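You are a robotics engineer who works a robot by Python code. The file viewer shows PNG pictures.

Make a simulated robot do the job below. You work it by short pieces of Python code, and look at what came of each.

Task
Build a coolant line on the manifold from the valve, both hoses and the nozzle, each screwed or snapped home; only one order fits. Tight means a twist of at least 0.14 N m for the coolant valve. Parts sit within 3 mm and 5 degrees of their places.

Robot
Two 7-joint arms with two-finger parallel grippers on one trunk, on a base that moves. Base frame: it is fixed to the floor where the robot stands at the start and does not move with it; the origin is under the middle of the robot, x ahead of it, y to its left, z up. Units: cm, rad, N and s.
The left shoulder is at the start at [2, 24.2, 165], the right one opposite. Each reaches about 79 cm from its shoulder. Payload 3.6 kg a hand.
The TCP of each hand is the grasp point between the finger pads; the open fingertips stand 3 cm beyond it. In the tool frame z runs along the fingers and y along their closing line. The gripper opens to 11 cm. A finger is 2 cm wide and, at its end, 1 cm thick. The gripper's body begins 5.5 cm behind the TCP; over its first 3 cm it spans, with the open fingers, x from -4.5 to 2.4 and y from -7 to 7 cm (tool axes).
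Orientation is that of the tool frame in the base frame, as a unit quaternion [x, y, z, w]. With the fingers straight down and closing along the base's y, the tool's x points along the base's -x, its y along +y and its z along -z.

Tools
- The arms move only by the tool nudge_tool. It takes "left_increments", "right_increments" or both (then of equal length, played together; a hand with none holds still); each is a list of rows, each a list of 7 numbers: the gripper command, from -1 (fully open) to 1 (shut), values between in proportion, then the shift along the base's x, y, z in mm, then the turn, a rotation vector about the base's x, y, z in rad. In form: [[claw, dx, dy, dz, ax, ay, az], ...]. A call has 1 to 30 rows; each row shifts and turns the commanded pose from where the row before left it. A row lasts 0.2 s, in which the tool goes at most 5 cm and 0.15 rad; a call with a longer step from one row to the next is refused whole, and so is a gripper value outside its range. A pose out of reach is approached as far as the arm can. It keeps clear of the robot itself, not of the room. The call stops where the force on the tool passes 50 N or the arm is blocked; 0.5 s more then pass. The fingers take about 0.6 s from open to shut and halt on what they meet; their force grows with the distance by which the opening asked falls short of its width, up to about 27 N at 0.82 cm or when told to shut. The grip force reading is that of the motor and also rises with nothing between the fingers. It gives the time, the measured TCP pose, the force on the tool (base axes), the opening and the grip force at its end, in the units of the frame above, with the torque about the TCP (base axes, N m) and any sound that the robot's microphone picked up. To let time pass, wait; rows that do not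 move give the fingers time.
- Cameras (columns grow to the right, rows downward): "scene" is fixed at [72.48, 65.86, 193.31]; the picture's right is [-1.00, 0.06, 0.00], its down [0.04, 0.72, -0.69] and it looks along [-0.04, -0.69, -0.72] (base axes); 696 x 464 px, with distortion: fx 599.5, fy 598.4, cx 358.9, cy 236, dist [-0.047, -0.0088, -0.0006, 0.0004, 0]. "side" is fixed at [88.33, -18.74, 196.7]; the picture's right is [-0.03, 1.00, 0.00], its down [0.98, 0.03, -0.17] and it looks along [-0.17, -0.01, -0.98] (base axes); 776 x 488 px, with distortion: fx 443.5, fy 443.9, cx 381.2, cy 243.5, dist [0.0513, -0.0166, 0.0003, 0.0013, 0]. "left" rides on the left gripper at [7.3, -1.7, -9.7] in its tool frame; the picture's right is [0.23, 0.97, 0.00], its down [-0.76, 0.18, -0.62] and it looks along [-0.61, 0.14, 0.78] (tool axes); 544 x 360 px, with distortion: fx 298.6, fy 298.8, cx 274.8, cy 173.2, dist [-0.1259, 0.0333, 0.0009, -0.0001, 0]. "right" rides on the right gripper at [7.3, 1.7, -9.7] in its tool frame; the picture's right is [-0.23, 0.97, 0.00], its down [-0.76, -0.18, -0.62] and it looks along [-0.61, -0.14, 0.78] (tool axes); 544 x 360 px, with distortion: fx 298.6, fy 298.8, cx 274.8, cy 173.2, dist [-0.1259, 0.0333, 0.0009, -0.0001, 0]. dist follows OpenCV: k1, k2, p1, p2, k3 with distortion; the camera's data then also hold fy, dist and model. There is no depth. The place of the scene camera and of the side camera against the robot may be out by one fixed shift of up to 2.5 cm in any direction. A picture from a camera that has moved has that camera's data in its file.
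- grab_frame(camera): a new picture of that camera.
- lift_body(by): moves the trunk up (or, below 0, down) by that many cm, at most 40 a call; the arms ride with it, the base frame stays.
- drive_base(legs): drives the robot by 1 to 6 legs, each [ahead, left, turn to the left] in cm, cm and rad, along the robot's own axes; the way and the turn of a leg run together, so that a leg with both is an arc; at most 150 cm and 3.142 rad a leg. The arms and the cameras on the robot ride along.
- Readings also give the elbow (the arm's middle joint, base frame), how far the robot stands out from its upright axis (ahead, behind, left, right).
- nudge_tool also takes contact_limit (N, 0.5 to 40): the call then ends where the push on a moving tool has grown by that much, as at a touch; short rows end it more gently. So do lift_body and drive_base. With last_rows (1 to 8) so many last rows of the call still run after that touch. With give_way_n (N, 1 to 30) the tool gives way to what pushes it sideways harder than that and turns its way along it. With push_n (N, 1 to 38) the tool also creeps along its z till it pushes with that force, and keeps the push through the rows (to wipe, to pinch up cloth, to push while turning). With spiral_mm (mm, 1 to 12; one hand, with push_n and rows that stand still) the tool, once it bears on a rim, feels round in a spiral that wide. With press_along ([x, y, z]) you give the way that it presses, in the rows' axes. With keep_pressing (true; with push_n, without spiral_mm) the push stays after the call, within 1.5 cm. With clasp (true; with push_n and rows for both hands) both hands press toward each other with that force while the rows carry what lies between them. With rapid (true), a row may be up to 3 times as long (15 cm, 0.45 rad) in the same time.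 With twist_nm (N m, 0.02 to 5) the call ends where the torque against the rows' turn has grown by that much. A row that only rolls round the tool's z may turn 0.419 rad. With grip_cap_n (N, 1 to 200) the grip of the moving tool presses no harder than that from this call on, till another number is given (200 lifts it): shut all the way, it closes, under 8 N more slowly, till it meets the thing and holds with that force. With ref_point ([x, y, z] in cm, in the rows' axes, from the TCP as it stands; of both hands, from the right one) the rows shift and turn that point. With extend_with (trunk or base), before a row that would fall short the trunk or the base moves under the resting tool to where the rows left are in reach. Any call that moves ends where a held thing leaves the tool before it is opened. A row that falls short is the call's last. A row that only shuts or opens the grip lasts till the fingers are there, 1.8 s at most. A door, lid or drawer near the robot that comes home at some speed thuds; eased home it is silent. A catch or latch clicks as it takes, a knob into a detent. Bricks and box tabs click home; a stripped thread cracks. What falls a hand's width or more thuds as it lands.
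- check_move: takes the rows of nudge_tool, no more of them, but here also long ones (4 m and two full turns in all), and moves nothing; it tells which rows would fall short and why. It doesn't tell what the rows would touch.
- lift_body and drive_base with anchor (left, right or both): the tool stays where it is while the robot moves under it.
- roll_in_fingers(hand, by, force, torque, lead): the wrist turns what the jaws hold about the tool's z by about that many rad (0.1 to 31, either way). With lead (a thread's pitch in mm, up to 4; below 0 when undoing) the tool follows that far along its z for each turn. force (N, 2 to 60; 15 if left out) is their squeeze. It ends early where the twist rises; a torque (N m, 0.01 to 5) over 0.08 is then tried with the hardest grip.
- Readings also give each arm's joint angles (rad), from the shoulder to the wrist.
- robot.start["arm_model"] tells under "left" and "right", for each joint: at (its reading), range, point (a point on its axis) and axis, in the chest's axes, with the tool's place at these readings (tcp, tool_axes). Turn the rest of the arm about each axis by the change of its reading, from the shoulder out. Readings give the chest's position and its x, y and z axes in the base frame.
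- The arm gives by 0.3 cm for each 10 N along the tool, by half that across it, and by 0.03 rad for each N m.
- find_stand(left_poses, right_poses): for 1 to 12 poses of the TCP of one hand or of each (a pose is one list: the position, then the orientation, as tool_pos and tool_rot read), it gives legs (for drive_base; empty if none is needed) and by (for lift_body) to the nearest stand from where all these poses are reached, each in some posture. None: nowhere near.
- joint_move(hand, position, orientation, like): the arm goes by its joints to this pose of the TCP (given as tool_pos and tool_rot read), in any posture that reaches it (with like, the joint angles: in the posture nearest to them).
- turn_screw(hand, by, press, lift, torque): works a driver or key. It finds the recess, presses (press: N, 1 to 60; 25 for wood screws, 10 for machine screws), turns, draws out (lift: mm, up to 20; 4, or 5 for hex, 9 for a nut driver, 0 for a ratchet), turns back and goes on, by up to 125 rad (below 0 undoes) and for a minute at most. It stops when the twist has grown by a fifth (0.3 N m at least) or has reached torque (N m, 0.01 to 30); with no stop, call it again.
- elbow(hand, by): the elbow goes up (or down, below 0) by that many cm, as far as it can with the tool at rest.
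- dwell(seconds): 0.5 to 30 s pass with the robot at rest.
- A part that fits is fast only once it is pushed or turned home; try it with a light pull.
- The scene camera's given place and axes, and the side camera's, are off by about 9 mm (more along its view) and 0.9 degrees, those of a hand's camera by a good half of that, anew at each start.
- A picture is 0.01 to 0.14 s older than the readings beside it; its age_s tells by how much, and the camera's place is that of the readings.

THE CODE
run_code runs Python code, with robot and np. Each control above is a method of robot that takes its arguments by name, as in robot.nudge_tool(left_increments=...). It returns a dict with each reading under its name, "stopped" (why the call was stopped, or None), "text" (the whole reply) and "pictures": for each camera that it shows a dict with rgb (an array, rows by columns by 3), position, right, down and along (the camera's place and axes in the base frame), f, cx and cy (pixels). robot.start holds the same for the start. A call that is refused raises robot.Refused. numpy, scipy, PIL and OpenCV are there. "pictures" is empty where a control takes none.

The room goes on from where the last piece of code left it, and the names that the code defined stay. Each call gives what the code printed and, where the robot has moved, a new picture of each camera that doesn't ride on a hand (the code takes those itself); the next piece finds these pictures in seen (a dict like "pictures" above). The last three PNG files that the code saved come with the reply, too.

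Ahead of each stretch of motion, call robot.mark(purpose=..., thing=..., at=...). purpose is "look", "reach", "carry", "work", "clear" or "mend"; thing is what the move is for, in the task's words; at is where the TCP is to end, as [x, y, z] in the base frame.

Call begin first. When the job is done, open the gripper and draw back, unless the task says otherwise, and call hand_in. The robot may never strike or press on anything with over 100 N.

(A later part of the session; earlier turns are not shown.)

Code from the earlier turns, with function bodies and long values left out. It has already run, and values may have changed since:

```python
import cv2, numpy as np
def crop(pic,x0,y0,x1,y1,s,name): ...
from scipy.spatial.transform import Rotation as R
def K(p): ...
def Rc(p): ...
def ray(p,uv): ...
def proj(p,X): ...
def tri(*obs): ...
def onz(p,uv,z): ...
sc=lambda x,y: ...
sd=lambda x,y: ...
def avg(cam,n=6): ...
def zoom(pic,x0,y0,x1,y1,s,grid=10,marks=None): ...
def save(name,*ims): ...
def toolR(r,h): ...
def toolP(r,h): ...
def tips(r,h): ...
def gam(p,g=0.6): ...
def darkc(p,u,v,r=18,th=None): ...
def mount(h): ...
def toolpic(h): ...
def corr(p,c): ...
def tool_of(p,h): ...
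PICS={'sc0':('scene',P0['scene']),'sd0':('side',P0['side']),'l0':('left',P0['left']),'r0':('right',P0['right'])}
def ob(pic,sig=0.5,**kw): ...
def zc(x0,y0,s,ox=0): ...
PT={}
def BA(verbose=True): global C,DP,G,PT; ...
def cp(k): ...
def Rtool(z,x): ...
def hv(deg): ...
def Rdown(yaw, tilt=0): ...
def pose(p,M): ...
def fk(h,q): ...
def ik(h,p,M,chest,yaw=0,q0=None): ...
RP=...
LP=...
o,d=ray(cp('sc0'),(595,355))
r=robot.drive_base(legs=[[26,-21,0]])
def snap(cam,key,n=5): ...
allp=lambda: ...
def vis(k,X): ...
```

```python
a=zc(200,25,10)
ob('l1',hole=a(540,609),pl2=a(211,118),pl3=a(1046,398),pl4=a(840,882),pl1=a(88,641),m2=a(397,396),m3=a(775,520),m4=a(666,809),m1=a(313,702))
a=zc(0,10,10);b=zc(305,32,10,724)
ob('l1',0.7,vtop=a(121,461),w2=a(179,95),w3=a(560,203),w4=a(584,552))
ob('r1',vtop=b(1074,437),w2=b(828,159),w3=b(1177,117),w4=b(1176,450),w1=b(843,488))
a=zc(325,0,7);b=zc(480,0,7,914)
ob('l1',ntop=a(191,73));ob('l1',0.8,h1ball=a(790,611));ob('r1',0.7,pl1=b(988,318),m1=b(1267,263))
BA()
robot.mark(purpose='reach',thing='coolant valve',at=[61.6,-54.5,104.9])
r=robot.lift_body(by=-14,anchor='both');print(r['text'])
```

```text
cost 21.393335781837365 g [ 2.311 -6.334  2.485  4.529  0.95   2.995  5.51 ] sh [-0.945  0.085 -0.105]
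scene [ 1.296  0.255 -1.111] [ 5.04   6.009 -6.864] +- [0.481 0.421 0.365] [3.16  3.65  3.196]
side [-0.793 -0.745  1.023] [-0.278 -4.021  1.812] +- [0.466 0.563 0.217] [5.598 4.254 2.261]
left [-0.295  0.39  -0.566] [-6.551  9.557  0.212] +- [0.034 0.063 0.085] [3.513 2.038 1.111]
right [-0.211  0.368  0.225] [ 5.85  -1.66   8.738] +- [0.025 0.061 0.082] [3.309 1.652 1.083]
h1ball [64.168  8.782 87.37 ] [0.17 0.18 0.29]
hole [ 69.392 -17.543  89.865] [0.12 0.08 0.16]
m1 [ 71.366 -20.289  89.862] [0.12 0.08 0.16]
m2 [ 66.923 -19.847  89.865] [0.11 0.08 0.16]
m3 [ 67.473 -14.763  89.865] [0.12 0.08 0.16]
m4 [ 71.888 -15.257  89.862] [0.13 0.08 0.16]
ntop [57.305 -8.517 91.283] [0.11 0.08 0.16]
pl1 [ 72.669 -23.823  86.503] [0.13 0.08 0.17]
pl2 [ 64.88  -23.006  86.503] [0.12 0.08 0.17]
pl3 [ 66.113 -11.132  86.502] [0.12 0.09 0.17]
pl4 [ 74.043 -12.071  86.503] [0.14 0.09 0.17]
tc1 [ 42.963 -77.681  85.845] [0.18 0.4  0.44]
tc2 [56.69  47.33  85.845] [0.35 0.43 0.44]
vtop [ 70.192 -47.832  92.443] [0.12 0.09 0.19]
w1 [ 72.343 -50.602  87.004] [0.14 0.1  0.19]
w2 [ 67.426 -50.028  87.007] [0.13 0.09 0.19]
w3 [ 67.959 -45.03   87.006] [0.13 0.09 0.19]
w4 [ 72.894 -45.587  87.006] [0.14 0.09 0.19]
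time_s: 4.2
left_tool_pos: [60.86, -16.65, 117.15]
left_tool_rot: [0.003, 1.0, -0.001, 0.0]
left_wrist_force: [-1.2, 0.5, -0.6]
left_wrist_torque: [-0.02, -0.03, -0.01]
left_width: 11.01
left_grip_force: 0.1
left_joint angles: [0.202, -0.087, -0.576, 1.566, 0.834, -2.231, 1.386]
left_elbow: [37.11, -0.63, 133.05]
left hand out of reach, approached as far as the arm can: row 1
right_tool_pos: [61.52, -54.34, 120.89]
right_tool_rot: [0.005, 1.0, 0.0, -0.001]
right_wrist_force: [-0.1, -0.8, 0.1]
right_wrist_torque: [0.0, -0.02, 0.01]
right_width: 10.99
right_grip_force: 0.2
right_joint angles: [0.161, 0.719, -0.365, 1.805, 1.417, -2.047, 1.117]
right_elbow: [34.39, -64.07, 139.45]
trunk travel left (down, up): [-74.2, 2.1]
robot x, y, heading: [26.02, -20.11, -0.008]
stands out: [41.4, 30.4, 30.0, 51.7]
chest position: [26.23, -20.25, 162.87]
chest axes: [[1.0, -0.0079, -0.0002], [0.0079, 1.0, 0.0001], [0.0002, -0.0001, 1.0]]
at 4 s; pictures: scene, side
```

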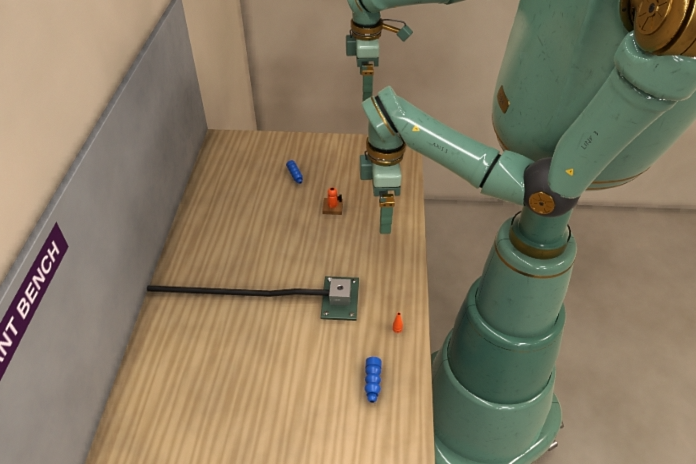

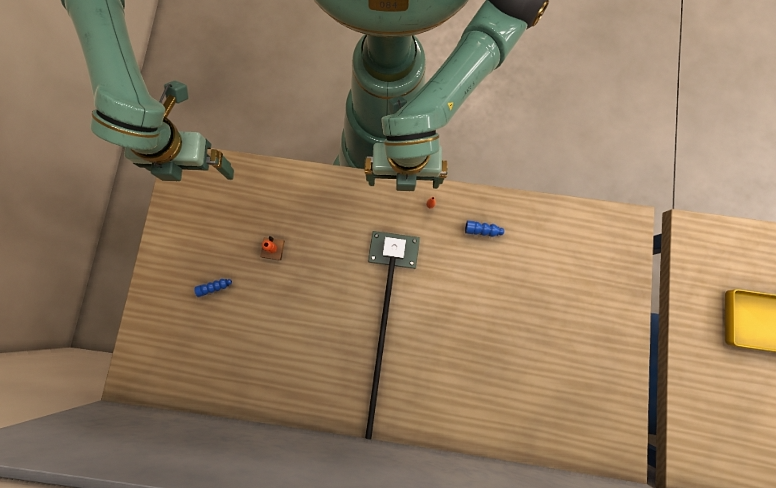

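```python
def show(r,hs=('left','right')):
    skip=('trunk','robot x','stands','chest axes')
    for l in r['text'].split('\n'):
        if l.startswith(skip):continue
        if any(l.startswith(h+'_') for h in('left','right') if h not in hs):continue
        print(l)
r=robot.lift_body(by=-16);show(r)
snap('left','l2');snap('right','r2')
save('a.png',zoom(PICS['l2'][1],0,0,544,360,2.5,grid=50,marks=vis('l2',allp())))
save('b.png',zoom(PICS['r2'][1],0,0,544,360,2.5,grid=50,marks=vis('r2',allp())))
```

```text
time_s: 6.7
left_tool_pos: [60.81, -16.67, 101.25]
left_tool_rot: [0.003, 1.0, -0.001, 0.0]
left_wrist_force: [-0.3, 0.4, 0.0]
left_wrist_torque: [-0.01, -0.01, 0.0]
left_width: 11.01
left_grip_force: 0.1
left_joint angles: [0.201, -0.091, -0.574, 1.574, 0.827, -2.234, 1.384]
left_elbow: [37.01, -0.85, 116.92]
right_tool_pos: [61.49, -54.25, 105.12]
right_tool_rot: [0.005, 1.0, 0.0, -0.001]
right_wrist_force: [-0.2, 0.3, 0.2]
right_wrist_torque: [0.05, 0.01, 0.02]
right_width: 10.99
right_grip_force: 0.1
right_joint angles: [0.389, 0.965, -0.778, 1.82, 1.475, -1.726, 1.168]
right_elbow: [37.01, -69.23, 129.67]
chest position: [26.44, -20.24, 147.0]
at 7 s; pictures: scene, side, a.png, b.png
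```

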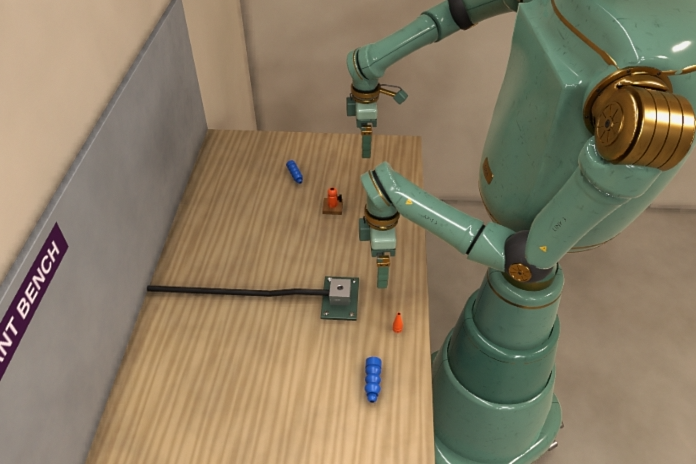

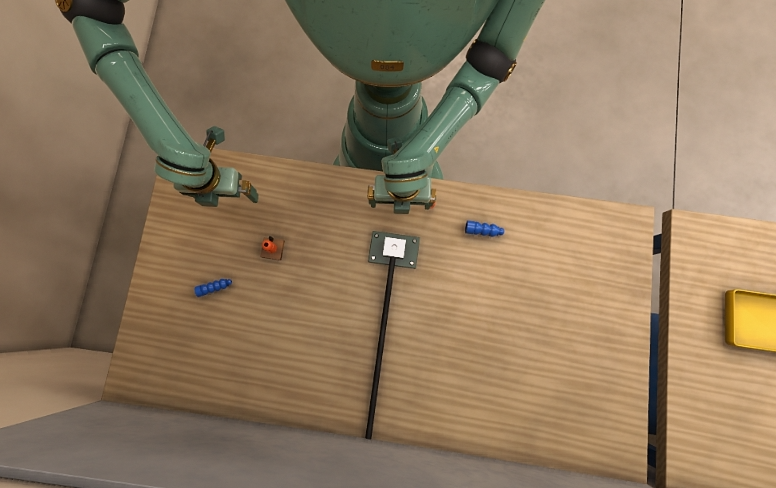

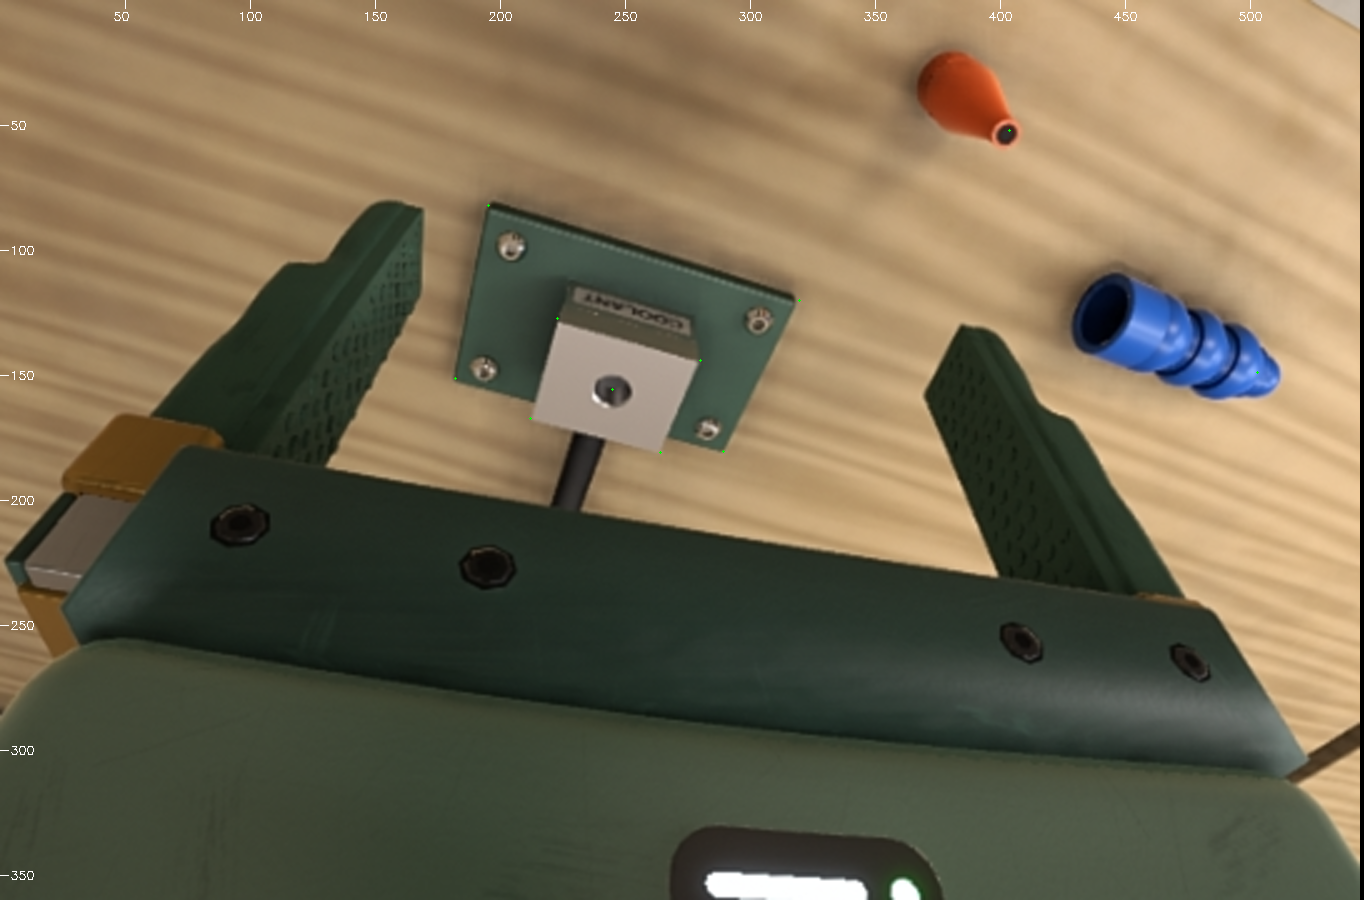

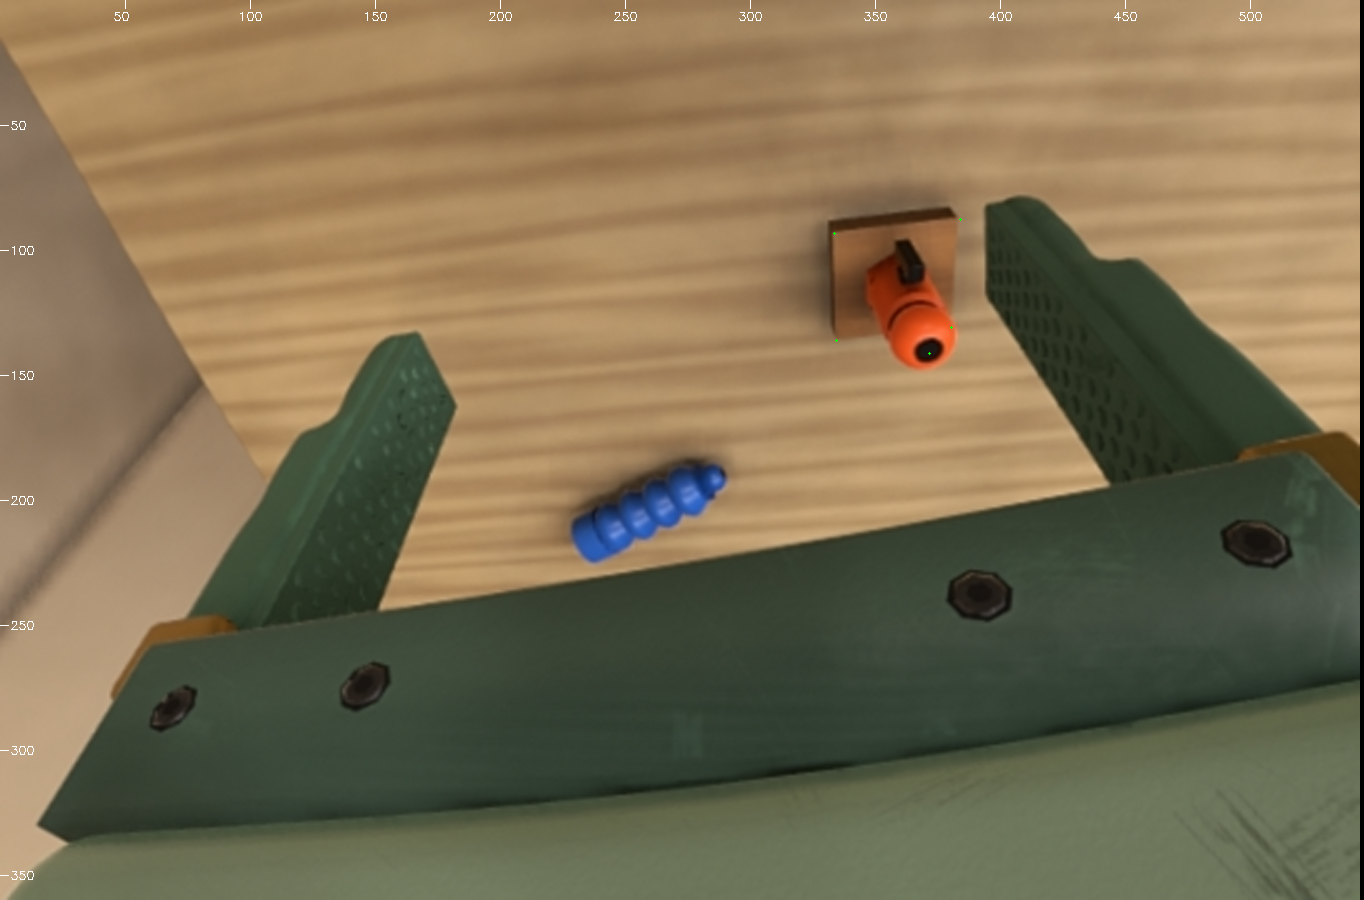

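```python
save('a.png',zoom(PICS['l2'][1],172,72,328,190,8))
save('b.png',zoom(PICS['r2'][1],320,75,395,155,9),zoom(PICS['r2'][1],220,175,300,235,9))
save('c.png',zoom(PICS['l2'][1],355,10,420,70,9),zoom(PICS['l2'][1],422,100,518,168,9))
print(tool_of(PICS['l2'][1],'left')[0],tool_of(PICS['r2'][1],'right')[0],tool_of(PICS['l1'][1],'left')[0],tool_of(PICS['r1'][1],'right')[0])
```

```text
[ 60.949 -16.634 101.287] [ 61.512 -54.295 104.982] [ 60.965 -16.719 117.279] [ 61.7   -54.396 120.907]
at 7 s; pictures: a.png, b.png, c.png
```

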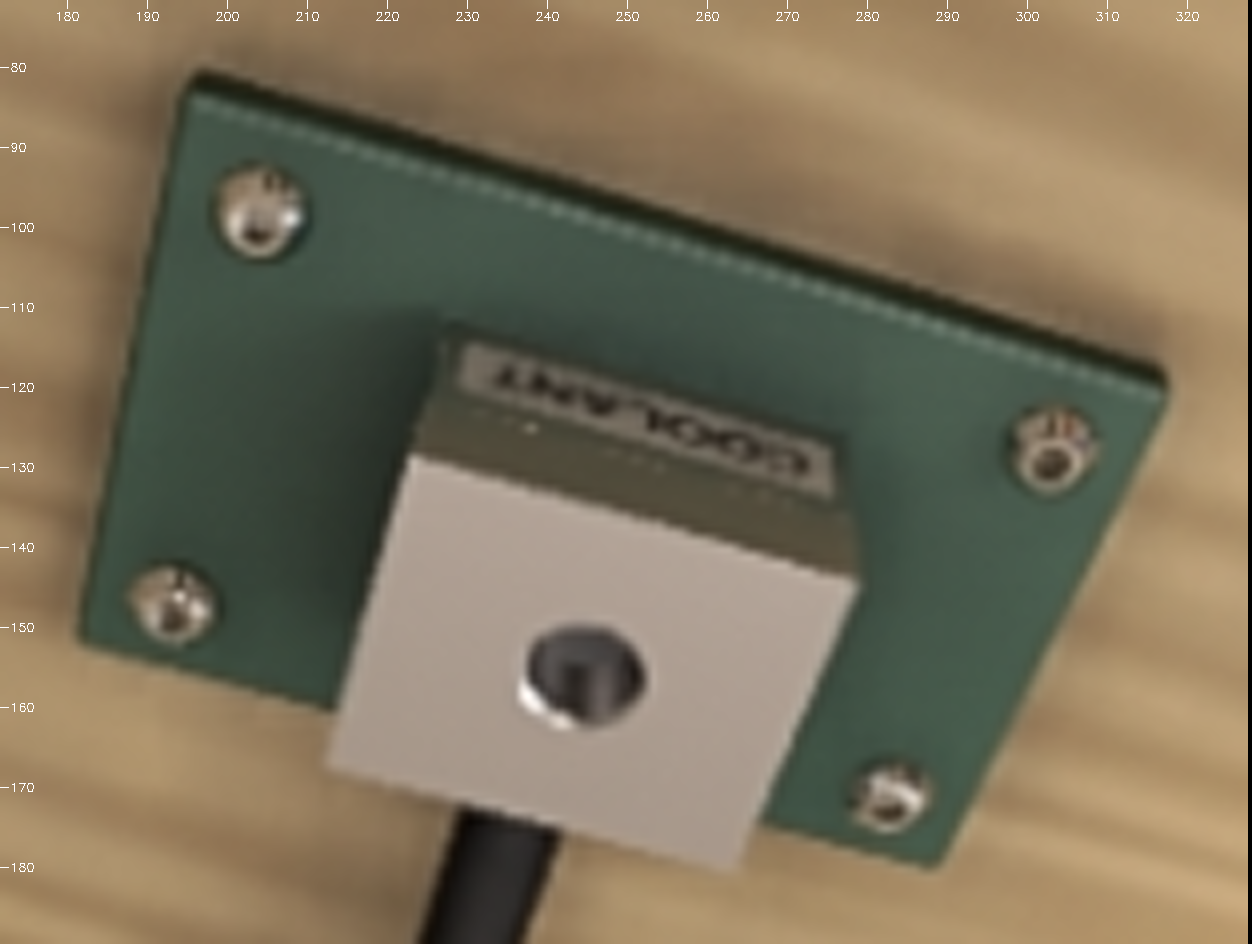

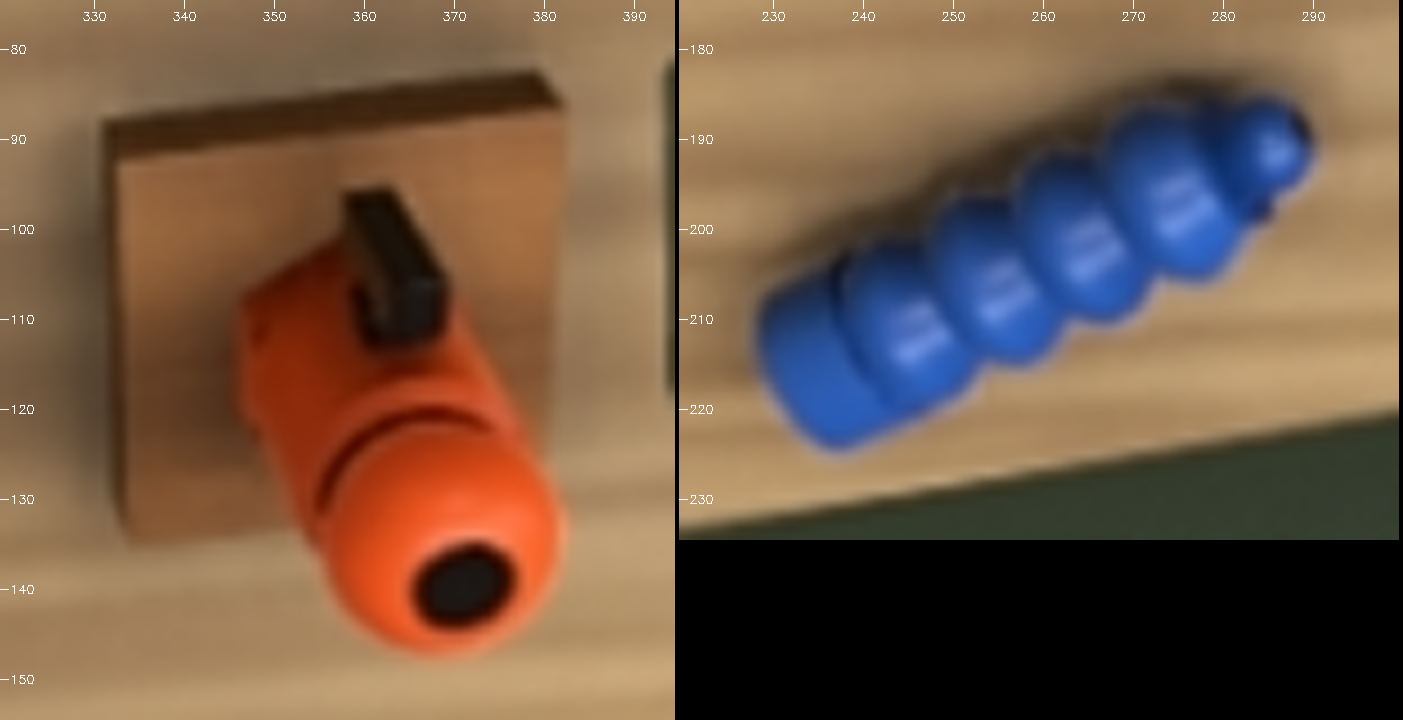

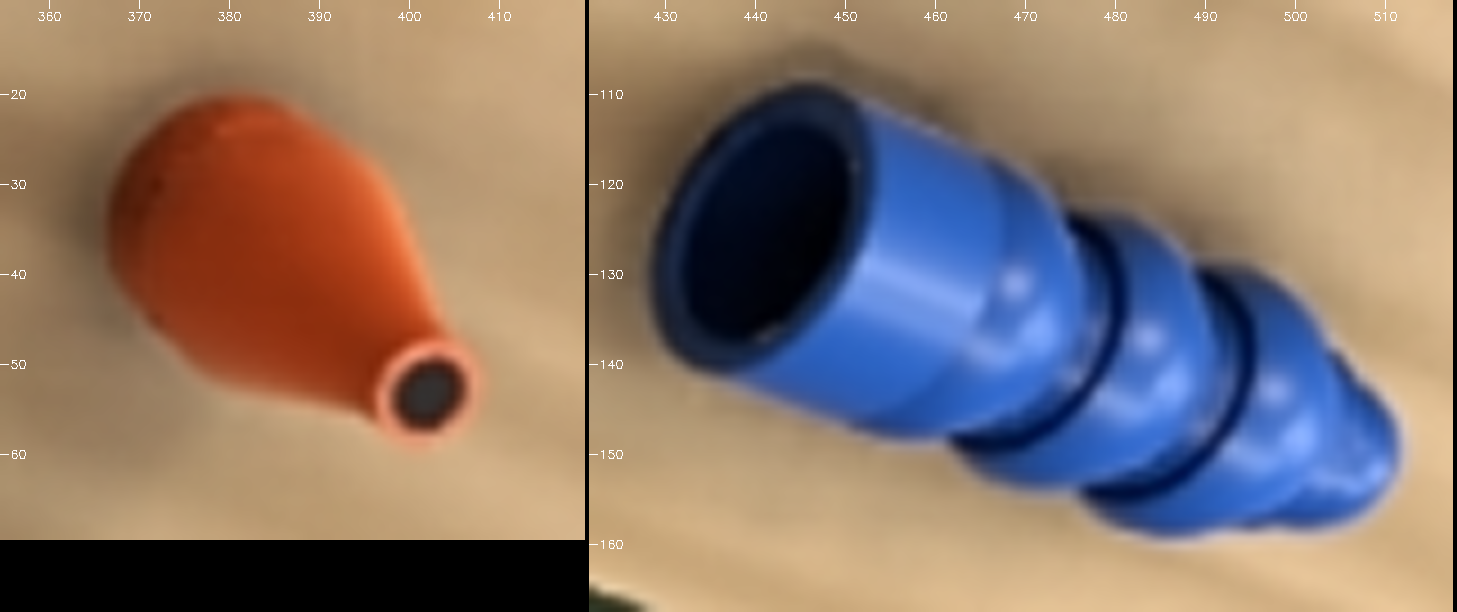

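```python
a=zc(172,72,8)
ob('l2',hole=a(582,678),m2=a(409,454),m3=a(861,582),m4=a(738,876),m1=a(322,766))
ob('l2',0.7,pl2=a(184,88),pl3=a(1172,396),pl4=a(938,872),pl1=a(76,640))
print('hole dia',np.linalg.norm(onz(cp('l2'),a(517,675),89.87)-onz(cp('l2'),a(648,680),89.87)))
a=zc(320,75,9)
ob('r2',vtop=a(463,586),w2=a(116,162),w3=a(567,104),w1=a(131,548),vball=a(444,538),hand=a(424,278))
a2=zc(0,10,10);b2=zc(305,32,10,724)
ob('l1',0.8,vball=a2(171,437),hand=a2(176,226));ob('r1',vball=b2(1066,416))
b=zc(355,10,9)
ob('l2',ntop=b(429,395))
BA()
def dia(k,X,uv1,uv2):
    o,d1=ray(cp(k),uv1);_,d2=ray(cp(k),uv2);return 2*np.linalg.norm(X-o)*np.sin(np.arccos(d1@d2)/2)
print('ball',dia('r2',PT['vball'],a(322,545),a(567,532)))
def height_at(k,uv,xy,rad=0):
    o,d=ray(cp(k),uv);t=(np.linalg.norm(np.array(xy[:2])-o[:2])-rad)/np.linalg.norm(d[:2]);return o+t*d
print('body top',height_at('r2',a(400,385),PT['vtop'],1.25))
print('handle bottom',height_at('r2',a(367,189),PT['hand'],0))
print('nozzle shoulder',height_at('l2',b(295,272),PT['ntop']),dia('l2',np.r_[PT['ntop'][:2],88],b(380,165),b(210,380)))
c=zc(422,100,9,589)
X=onz(cp('l2'),c(764,229),87.4);print('h1 mouth',X,dia('l2',X,c(822,86),c(700,370)),dia('l2',X,c(818,123),c(722,342)))
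c=zc(220,175,9,679)
X=onz(cp('r2'),c(1262,146),87.1);print('h2 ball',X,dia('r2',X,c(1255,96),c(1280,195)))
X=onz(cp('r2'),c(798,374),87.1);print('h2 mouth',X,dia('r2',X,c(765,296),c(832,452)))
```

```text
hole dia 1.471499870618394
cost 26.59626027812627 g [ 2.313 -6.342  2.489  4.535  0.95   2.99   5.514] sh [-0.958  0.097 -0.046]
scene [ 1.278  0.198 -1.169] [ 4.552  5.938 -6.651] +- [0.455 0.409 0.347] [3.094 3.326 2.787]
side [-0.761 -0.8    0.971] [-1.085 -4.329  1.718] +- [0.458 0.546 0.19 ] [5.286 4.164 2.178]
left [-0.296  0.389 -0.582] [-6.831  9.554  0.377] +- [0.032 0.056 0.083] [2.805 1.935 1.038]
right [-0.209  0.366  0.21 ] [ 5.363 -1.832  8.953] +- [0.023 0.054 0.08 ] [2.602 1.527 1.029]
h1ball [64.203  8.789 87.372] [0.15 0.17 0.28]
hand [ 67.694 -47.627  90.695] [0.11 0.07 0.17]
hole [ 69.431 -17.539  89.842] [0.09 0.06 0.13]
m1 [ 71.376 -20.29   89.836] [0.1  0.06 0.13]
m2 [ 66.962 -19.819  89.842] [0.09 0.06 0.13]
m3 [ 67.502 -14.768  89.841] [0.09 0.06 0.13]
m4 [ 71.921 -15.241  89.838] [0.1  0.07 0.13]
ntop [57.351 -8.516 91.28 ] [0.08 0.07 0.14]
pl1 [ 72.694 -23.848  86.486] [0.1  0.07 0.14]
pl2 [ 64.901 -23.015  86.485] [0.09 0.06 0.14]
pl3 [ 66.169 -11.149  86.485] [0.09 0.07 0.14]
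pl4 [ 74.07  -12.053  86.486] [0.11 0.08 0.14]
tc1 [ 42.969 -77.749  85.777] [0.17 0.39 0.43]
tc2 [56.7   47.381 85.777] [0.34 0.42 0.43]
vball [ 70.191 -47.803  91.536] [0.11 0.06 0.17]
vtop [ 70.205 -47.846  92.409] [0.1  0.06 0.15]
w1 [ 72.408 -50.599  86.963] [0.11 0.07 0.15]
w2 [ 67.462 -50.067  86.965] [0.1  0.07 0.15]
w3 [ 67.965 -45.072  86.961] [0.1  0.06 0.15]
w4 [ 72.922 -45.61   86.963] [0.11 0.08 0.15]
ball 2.427579883639634
body top [ 68.911 -47.917  90.524]
handle bottom [ 67.709 -47.664  88.447]
nozzle shoulder [57.313 -8.502 87.904] 2.1959470183369283
h1 mouth [63.299  0.365 87.4  ] 3.2245744856068654 2.4918112533438217
h2 ball [ 78.795 -57.602  87.1  ] 1.4021077195933969
h2 mouth [ 81.508 -65.297  87.1  ] 2.51599829771144
at 7 s; pictures: none, as the robot has not moved
```

```python
TZ=85.8
def claw(w): return float(np.clip(1-2*w/11,-1,1))
def cur(h):
    g=robot.grab_frame(camera=h);p=g['pictures'][h];t,M=tool_of(p,h)
    M=R.from_matrix([M,toolR(r,h)]).mean().as_matrix()
    return (t+toolP(r,h))/2,M
def path(p0,M0,p1,M1,c0,c1=None,via=(),n=None,vmax=3.5,wmax=0.14,rv=None,rot=(0,1)):
    # smooth Bezier path with eased timing -> rows
    c1=c0 if c1 is None else c1
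    ctrl=np.array([p0,*via,p1],float);rv=R.from_matrix(M1@M0.T).as_rotvec() if rv is None else np.array(rv,float)
    def bez(s):
        c=ctrl.copy()
        while len(c)>1:c=c[:-1]*(1-s)+c[1:]*s
        return c[0]
    def ease(u,a=0.2):
        u=np.clip(u,0,1);v=1/(1-a)
        return np.where(u<a,v*u*u/(2*a),np.where(u>1-a,1-v*(1-u)**2/(2*a),v*(u-a/2)))
    for N in ([n] if n else range(2,61)):
        u=np.linspace(0,1,N+1);s=ease(u);ps=np.array([bez(x) for x in s]);sr=ease((u-rot[0])/(rot[1]-rot[0]),0.12)
        dp=np.diff(ps,axis=0);dr=np.diff(sr)[:,None]*rv
        if np.linalg.norm(dp,axis=1).max()<=vmax and np.linalg.norm(dr,axis=1).max()<=wmax:break
    return [[float(c0+(c1-c0)*min(1,(i+1)/(0.7*N))),*map(float,dp[i]*10),*map(float,dr[i])] for i in range(N)]
VX=np.array([70.2,-47.82,0])
H1m=np.array([63.29,0.36,TZ+1.6]);H1a=np.r_[PT['h1ball'][:2]-H1m[:2],0];H1a/=np.linalg.norm(H1a);H1yaw=np.degrees(np.arctan2(H1a[1],H1a[0]));print(H1yaw)
def hose_grasp(m,a,s0,clr=0.25,tilt=45):
    M=Rdown(np.degrees(np.arctan2(a[1],a[0])),-tilt);A=m+a*s0;A[2]=TZ+clr
    return A-M@np.array([-1,0,3.]),M
gL,ML=hose_grasp(H1m,H1a,2.2);print(gL)
pl,Ml=cur('left');pr,Mr=cur('right')
rowsL=path(pl,Ml,gL+[0,1.5,7],ML,-1,claw(6),via=[[61.5,0,101.5]])
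rowsR=path(pr,Mr,VX+[0,0,98],Rdown(-4.6),-1,claw(5),via=[VX+[-1,-1,103]],n=len(rowsL))
print(len(rowsL),robot.check_move(left_increments=rowsL,right_increments=rowsR)['text'])
```

```text
83.81578167196749
[63.679  3.953 88.878]
14 every row is in reach
at 7 s; pictures: scene, side
```

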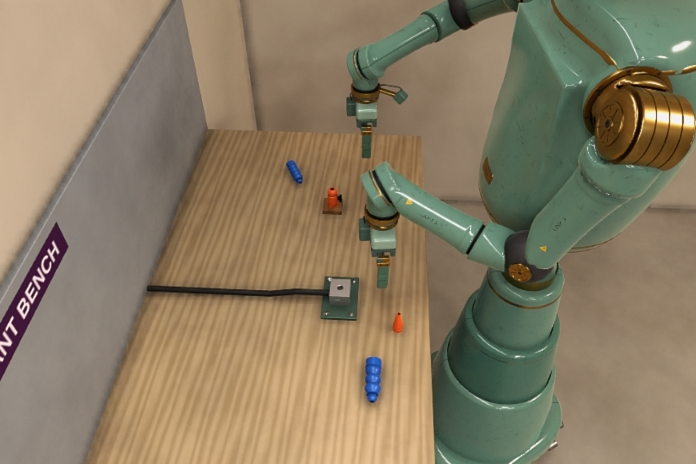

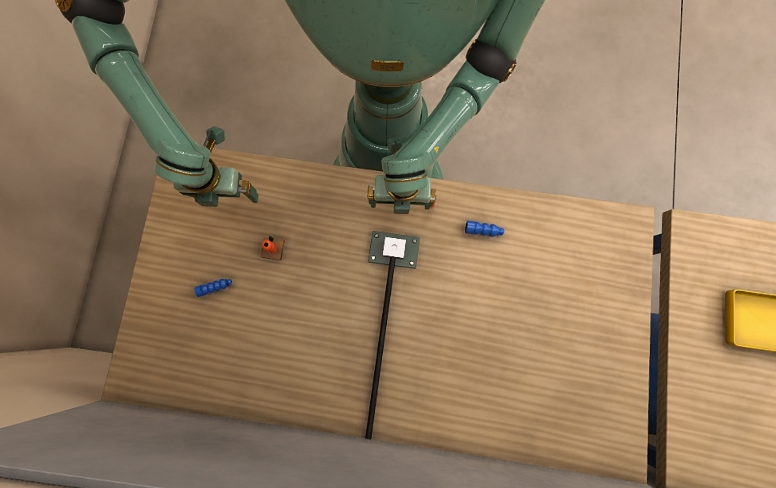

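```python
robot.mark(purpose='reach',thing='coolant valve',at=[70.2,-47.8,98])
r=robot.nudge_tool(left_increments=rowsL,right_increments=rowsR);show(r)
if r['stopped'] is None:
    r=robot.lift_body(by=-11,anchor='both');show(r)
snap('left','l3');snap('right','r3')
save('a.png',zoom(PICS['l3'][1],0,0,544,360,2.5,grid=50,marks=vis('l3',allp())))
save('b.png',zoom(PICS['r3'][1],180,20,380,200,5,grid=20,marks=vis('r3',allp())))
```

```text
time_s: 10.0
left_tool_pos: [63.6, 5.71, 95.86]
left_tool_rot: [-0.617, 0.687, -0.255, -0.286]
left_wrist_force: [0.0, 0.6, 0.0]
left_wrist_torque: [0.01, 0.01, 0.0]
left_width: 5.97
left_grip_force: 0.1
left_joint angles: [0.283, 0.108, 0.398, 1.075, 1.456, -2.21, 1.843]
left_elbow: [39.17, 8.12, 118.02]
right_tool_pos: [70.28, -47.84, 97.87]
right_tool_rot: [0.039, 0.999, -0.002, 0.001]
right_wrist_force: [-0.4, 0.2, 0.1]
right_wrist_torque: [0.01, -0.01, 0.01]
right_width: 5.01
right_grip_force: 0.0
right_joint angles: [0.574, 0.552, -0.862, 1.281, 1.276, -1.646, 1.066]
right_elbow: [44.72, -58.91, 124.66]
left joints allow a turn about the tool's z of: [4.712, -1.222]
right joints allow a turn about the tool's z of: [2.618, -4.014]
chest position: [26.47, -20.38, 146.89]
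time_s: 12.1
left_tool_pos: [63.64, 5.58, 95.89]
left_tool_rot: [-0.617, 0.688, -0.255, -0.286]
left_wrist_force: [0.1, 0.1, -0.8]
left_wrist_torque: [0.01, 0.0, 0.0]
left_width: 5.97
left_grip_force: 0.1
left_joint angles: [0.19, 0.237, 0.239, 1.566, 2.018, -2.548, 2.496]
left_elbow: [36.98, 11.87, 106.37]
right_tool_pos: [70.3, -47.86, 97.92]
right_tool_rot: [0.04, 0.999, -0.002, 0.001]
right_wrist_force: [-0.1, -0.4, 0.2]
right_wrist_torque: [0.0, 0.0, 0.01]
right_width: 5.01
right_grip_force: 0.1
right_joint angles: [0.679, 0.71, -0.833, 1.648, 1.576, -2.0, 1.389]
right_elbow: [45.7, -63.42, 116.72]
chest position: [27.5, -20.42, 135.85]
at 12 s; pictures: scene, side, a.png, b.png
```

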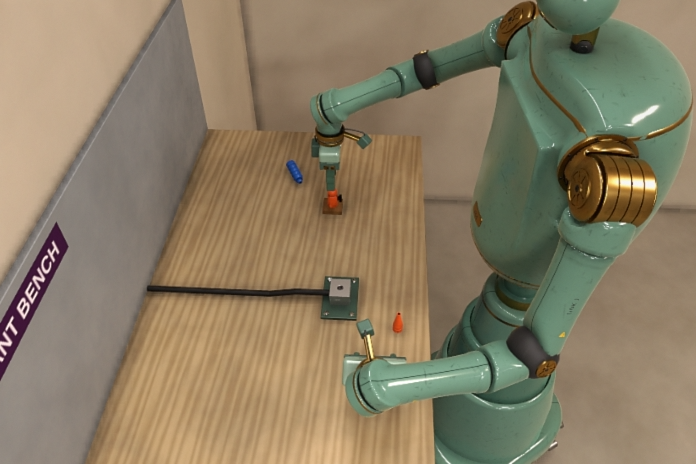

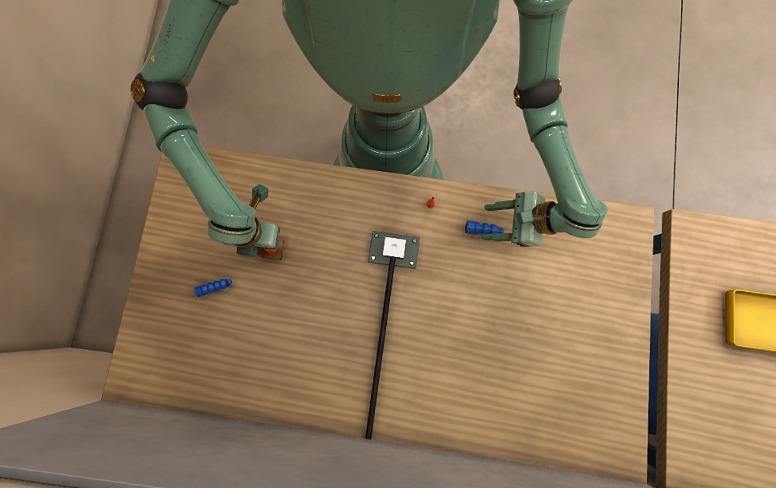

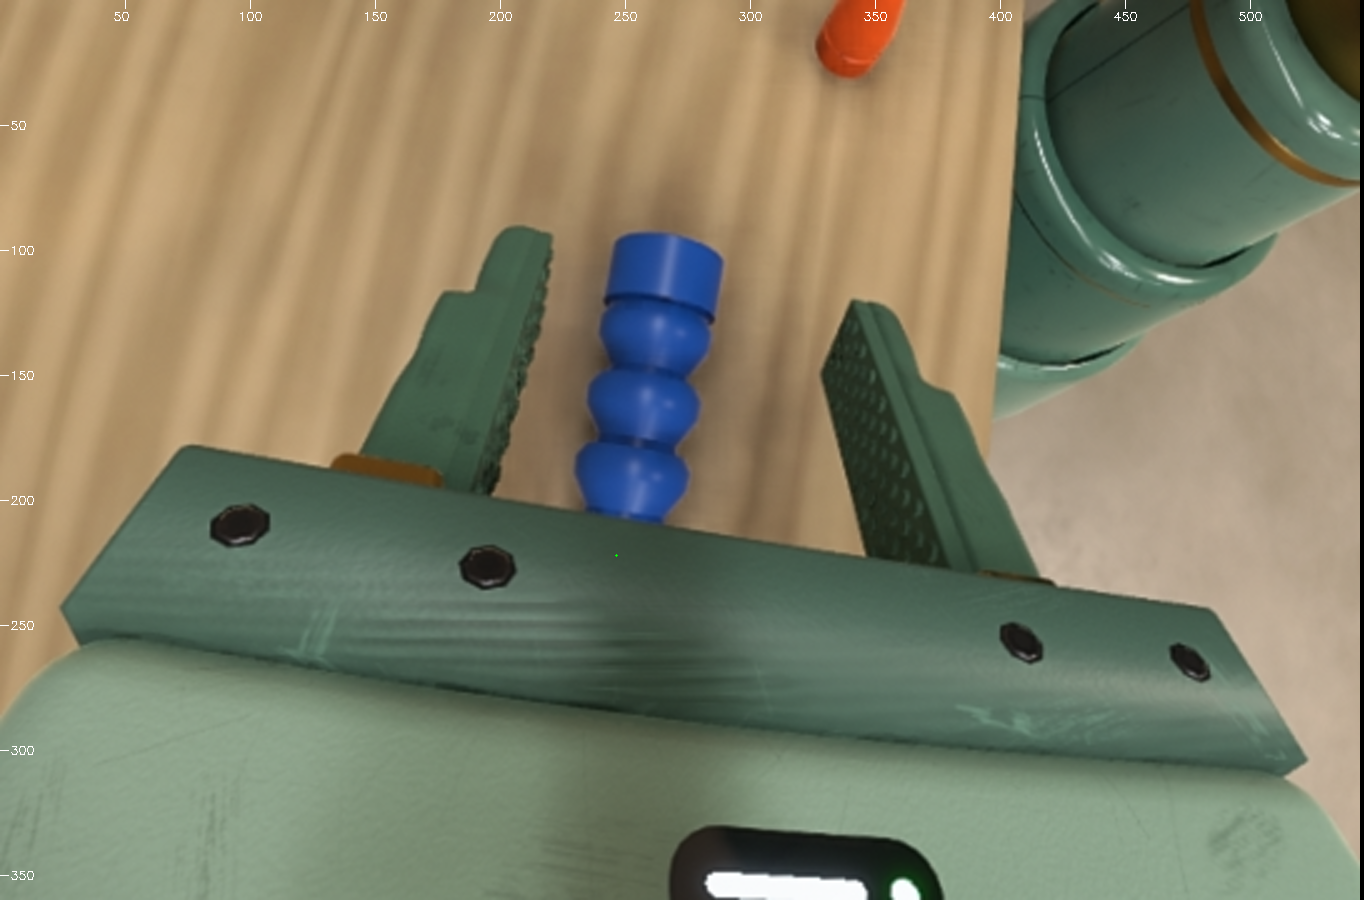

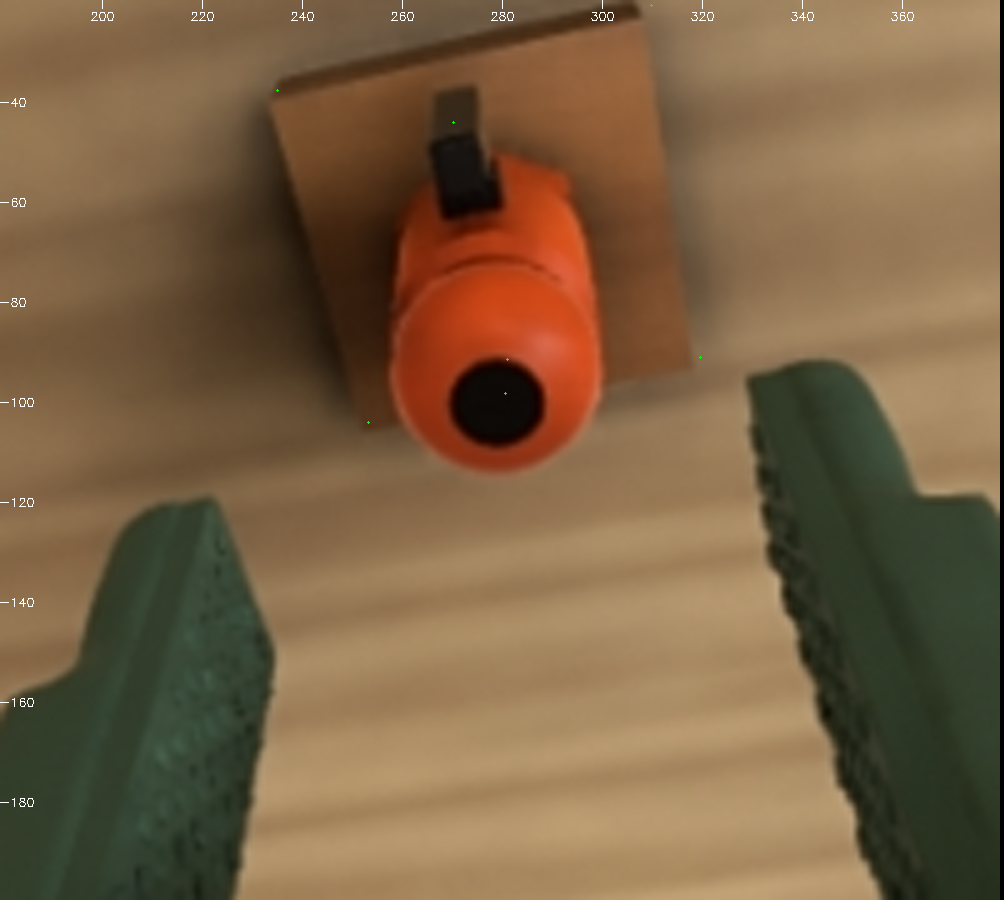

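```python
a=zc(180,20,5)
ob('r3',vtop=a(497,403),vball=a(497,369),w2=a(270,100),w3=a(640,16),w4=a(693,366),w1=a(361,431))
BA()
def tool_ba(k):
    h=PICS[k][0];return tool_of(corr(PICS[k][1],DP.get(k,np.zeros(6))),h)
pr,Mr=tool_ba('r3');print(pr,cur('right')[0])
VX=np.r_[(PT['vtop'][:2]+PT['vball'][:2])/2,0];print(VX)
rows=path(pr,Mr,VX+[0,0,91.0],Rdown(-4.6),claw(5),vmax=2.0)
robot.mark(purpose='reach',thing='coolant valve',at=list(map(float,VX+[0,0,91.0])))
r=robot.nudge_tool(right_increments=rows);show(r,['right'])
snap('right','r4')
def tvis(h,X): return proj(corr(toolpic(h),C[h]),X)
pr,Mr=cur('right');print(pr)
save('b.png',zoom(PICS['r4'][1],180,50,380,230,5,grid=20,marks=np.vstack([vis('r4',allp()),tvis('right',[[0,0,z] for z in np.arange(-1.4,4,.5)])])))
```

```text
cost 28.523378609053953 g [ 2.316 -6.34   2.494  4.544  0.952  2.991  5.517] sh [-1.004  0.148  0.025]
scene [ 1.333  0.185 -1.253] [ 4.545  5.268 -6.185] +- [0.446 0.406 0.339] [3.061 3.213 2.723]
side [-0.688 -0.863  0.885] [-2.057 -5.162  1.614] +- [0.456 0.541 0.18 ] [5.187 4.141 2.127]
left [-0.296  0.377 -0.595] [-7.743  9.406  0.245] +- [0.031 0.054 0.084] [2.524 1.886 1.008]
right [-0.206  0.355  0.2  ] [ 4.58  -2.173  9.195] +- [0.023 0.052 0.08 ] [2.341 1.488 1.012]
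h1ball [64.241  8.788 87.368] [0.15 0.17 0.28]
hand [ 67.733 -47.669  90.689] [0.1  0.06 0.17]
hole [ 69.474 -17.555  89.833] [0.08 0.06 0.13]
m1 [ 71.424 -20.311  89.827] [0.09 0.06 0.13]
m2 [ 67.001 -19.837  89.833] [0.08 0.06 0.13]
m3 [ 67.542 -14.781  89.832] [0.08 0.06 0.13]
m4 [ 71.967 -15.254  89.829] [0.09 0.06 0.13]
ntop [57.377 -8.525 91.271] [0.07 0.07 0.14]
pl1 [ 72.745 -23.873  86.475] [0.09 0.07 0.14]
pl2 [ 64.94  -23.036  86.474] [0.08 0.06 0.14]
pl3 [ 66.209 -11.16   86.475] [0.09 0.07 0.14]
pl4 [ 74.12  -12.064  86.476] [0.1  0.08 0.14]
tc1 [ 42.989 -77.851  85.722] [0.16 0.38 0.42]
tc2 [56.725 47.4   85.722] [0.34 0.42 0.42]
vball [ 70.225 -47.853  91.544] [0.09 0.05 0.16]
vtop [ 70.246 -47.881  92.403] [0.08 0.05 0.14]
w1 [ 72.459 -50.654  86.954] [0.09 0.06 0.14]
w2 [ 67.51  -50.109  86.955] [0.08 0.06 0.14]
w3 [ 68.01  -45.134  86.951] [0.08 0.05 0.14]
w4 [ 72.978 -45.648  86.955] [0.09 0.06 0.14]
[ 70.342 -47.915  97.859] [ 70.342 -47.932  97.897]
[ 70.235 -47.867   0.   ]
time_s: 13.6
right_tool_pos: [69.95, -47.89, 91.11]
right_tool_rot: [0.04, 0.999, 0.001, -0.001]
right_wrist_force: [0.5, 0.0, 0.0]
right_wrist_torque: [0.02, -0.03, 0.01]
right_width: 5.01
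right_grip_force: 0.1
right_joint angles: [0.595, 0.635, -0.838, 1.48, 1.384, -1.796, 1.206]
right_elbow: [44.81, -61.15, 114.41]
right joints allow a turn about the tool's z of: [1.745, -4.189]
chest position: [27.49, -20.41, 135.87]
[ 69.938 -47.882  91.045]
at 14 s; pictures: scene, side, b.png
```

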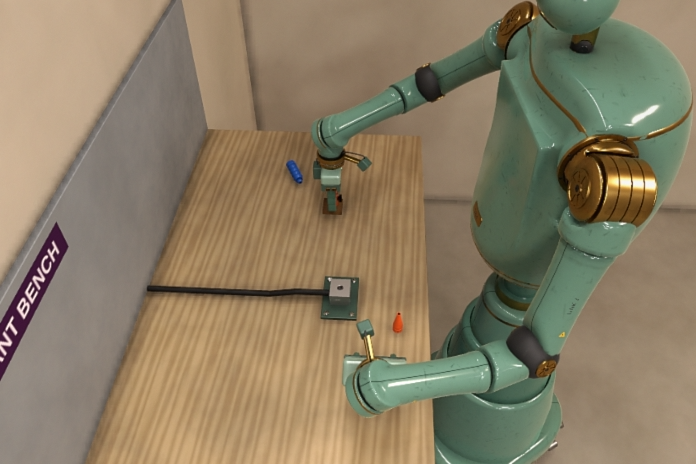

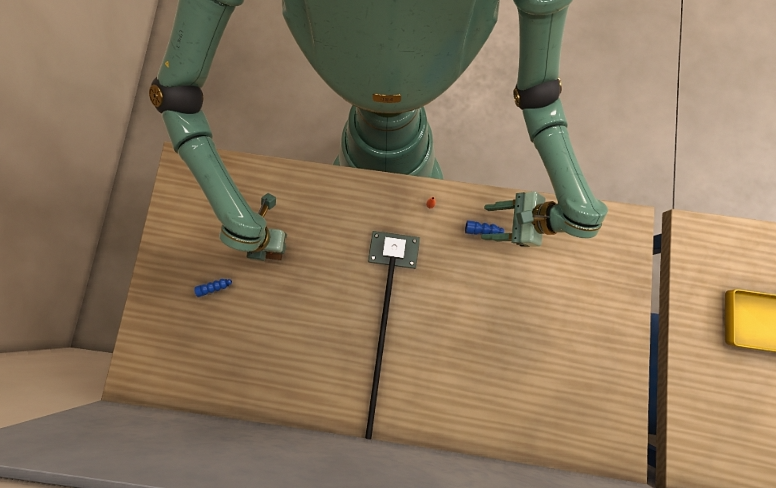

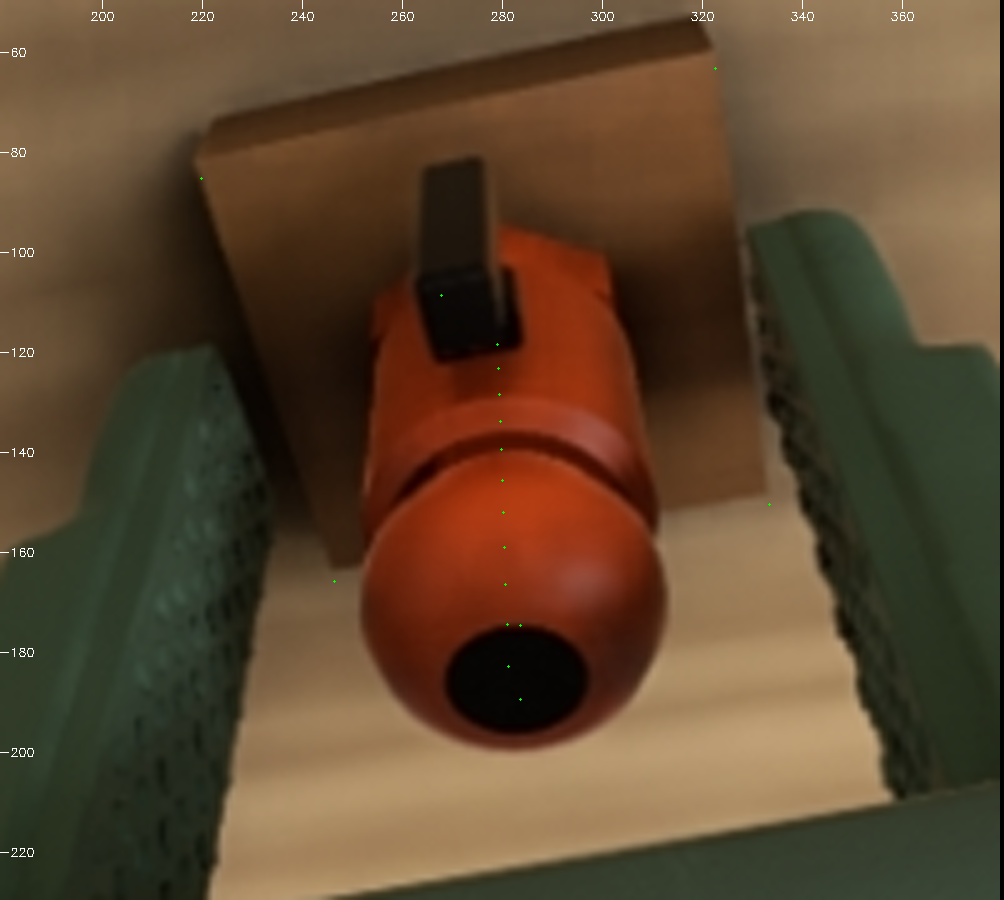

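```python
a=zc(180,50,5)
ob('r4',vtop=a(516,679),vball=a(514,599),w2=a(194,160),w3=a(714,49),w4=a(765,492),w1=a(331,571))
BA()
pr,Mr=tool_ba('r4');print(pr)
for n in('vtop','vball','hand'):print(n,Mr.T@(PT[n]-pr))
print('holder',Mr.T@(np.mean([PT['w%d'%i] for i in(1,2,3,4)],0)-pr))
print(dia('r4',PT['vball'],a(361,603),a(668,596)))
for k in DP:print(k,Rc(PICS[k][1])@DP[k][:3])
```

```text
cost 32.072718042315735 g [ 2.298 -6.341  2.492  4.541  0.95   2.993  5.515] sh [-0.92   0.141 -0.052]
scene [ 1.237  0.253 -1.187] [ 4.908  6.275 -7.002] +- [0.443 0.404 0.334] [3.022 3.17  2.676]
side [-0.705 -0.759  0.954] [-0.692 -5.023  1.845] +- [0.455 0.537 0.175] [5.131 4.128 2.083]
left [-0.301  0.404 -0.583] [-5.825  9.685  0.587] +- [0.031 0.052 0.083] [2.321 1.828 0.994]
right [-0.201  0.38   0.212] [ 6.463 -2.464  8.906] +- [0.022 0.05  0.08 ] [2.14  1.434 1.002]
h1ball [64.192  8.787 87.336] [0.15 0.17 0.28]
hand [ 67.68  -47.668  90.655] [0.09 0.06 0.16]
hole [ 69.425 -17.556  89.802] [0.08 0.06 0.12]
m1 [ 71.371 -20.311  89.796] [0.08 0.06 0.12]
m2 [ 66.955 -19.839  89.802] [0.07 0.05 0.12]
m3 [ 67.496 -14.783  89.801] [0.08 0.06 0.12]
m4 [ 71.915 -15.257  89.798] [0.09 0.06 0.12]
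ntop [57.337 -8.523 91.253] [0.07 0.06 0.13]
pl1 [ 72.686 -23.873  86.441] [0.09 0.06 0.13]
pl2 [ 64.889 -23.038  86.441] [0.08 0.06 0.13]
pl3 [ 66.158 -11.161  86.441] [0.08 0.07 0.13]
pl4 [ 74.062 -12.069  86.441] [0.1  0.07 0.13]
tc1 [ 42.938 -77.818  85.749] [0.16 0.38 0.42]
tc2 [56.701 47.359 85.749] [0.34 0.42 0.42]
vball [ 70.19  -47.857  91.427] [0.08 0.04 0.14]
vtop [ 70.199 -47.875  92.364] [0.08 0.04 0.12]
w1 [ 72.407 -50.649  86.935] [0.08 0.05 0.13]
w2 [ 67.436 -50.112  86.935] [0.07 0.05 0.13]
w3 [ 67.945 -45.119  86.931] [0.07 0.04 0.13]
w4 [ 72.918 -45.655  86.934] [0.08 0.05 0.13]
[ 70.018 -47.88   91.009]
vtop [-0.179  0.019 -1.355]
vball [-0.17   0.037 -0.418]
hand [2.347 0.031 0.357]
holder [-0.163  0.007  4.075]
2.420274921486369
l0 [ 0.013 -0.031  0.02 ]
r0 [-0.043 -0.014  0.002]
l1 [ 0.031  0.027 -0.013]
r1 [-0.    -0.034  0.006]
l2 [-0.078 -0.009 -0.012]
r2 [ 0.042 -0.028  0.021]
l3 [-0. -0.  0.]
r3 [-0.092  0.091 -0.022]
r4 [ 0.091 -0.007  0.027]
at 14 s; pictures: none, as the robot has not moved
```

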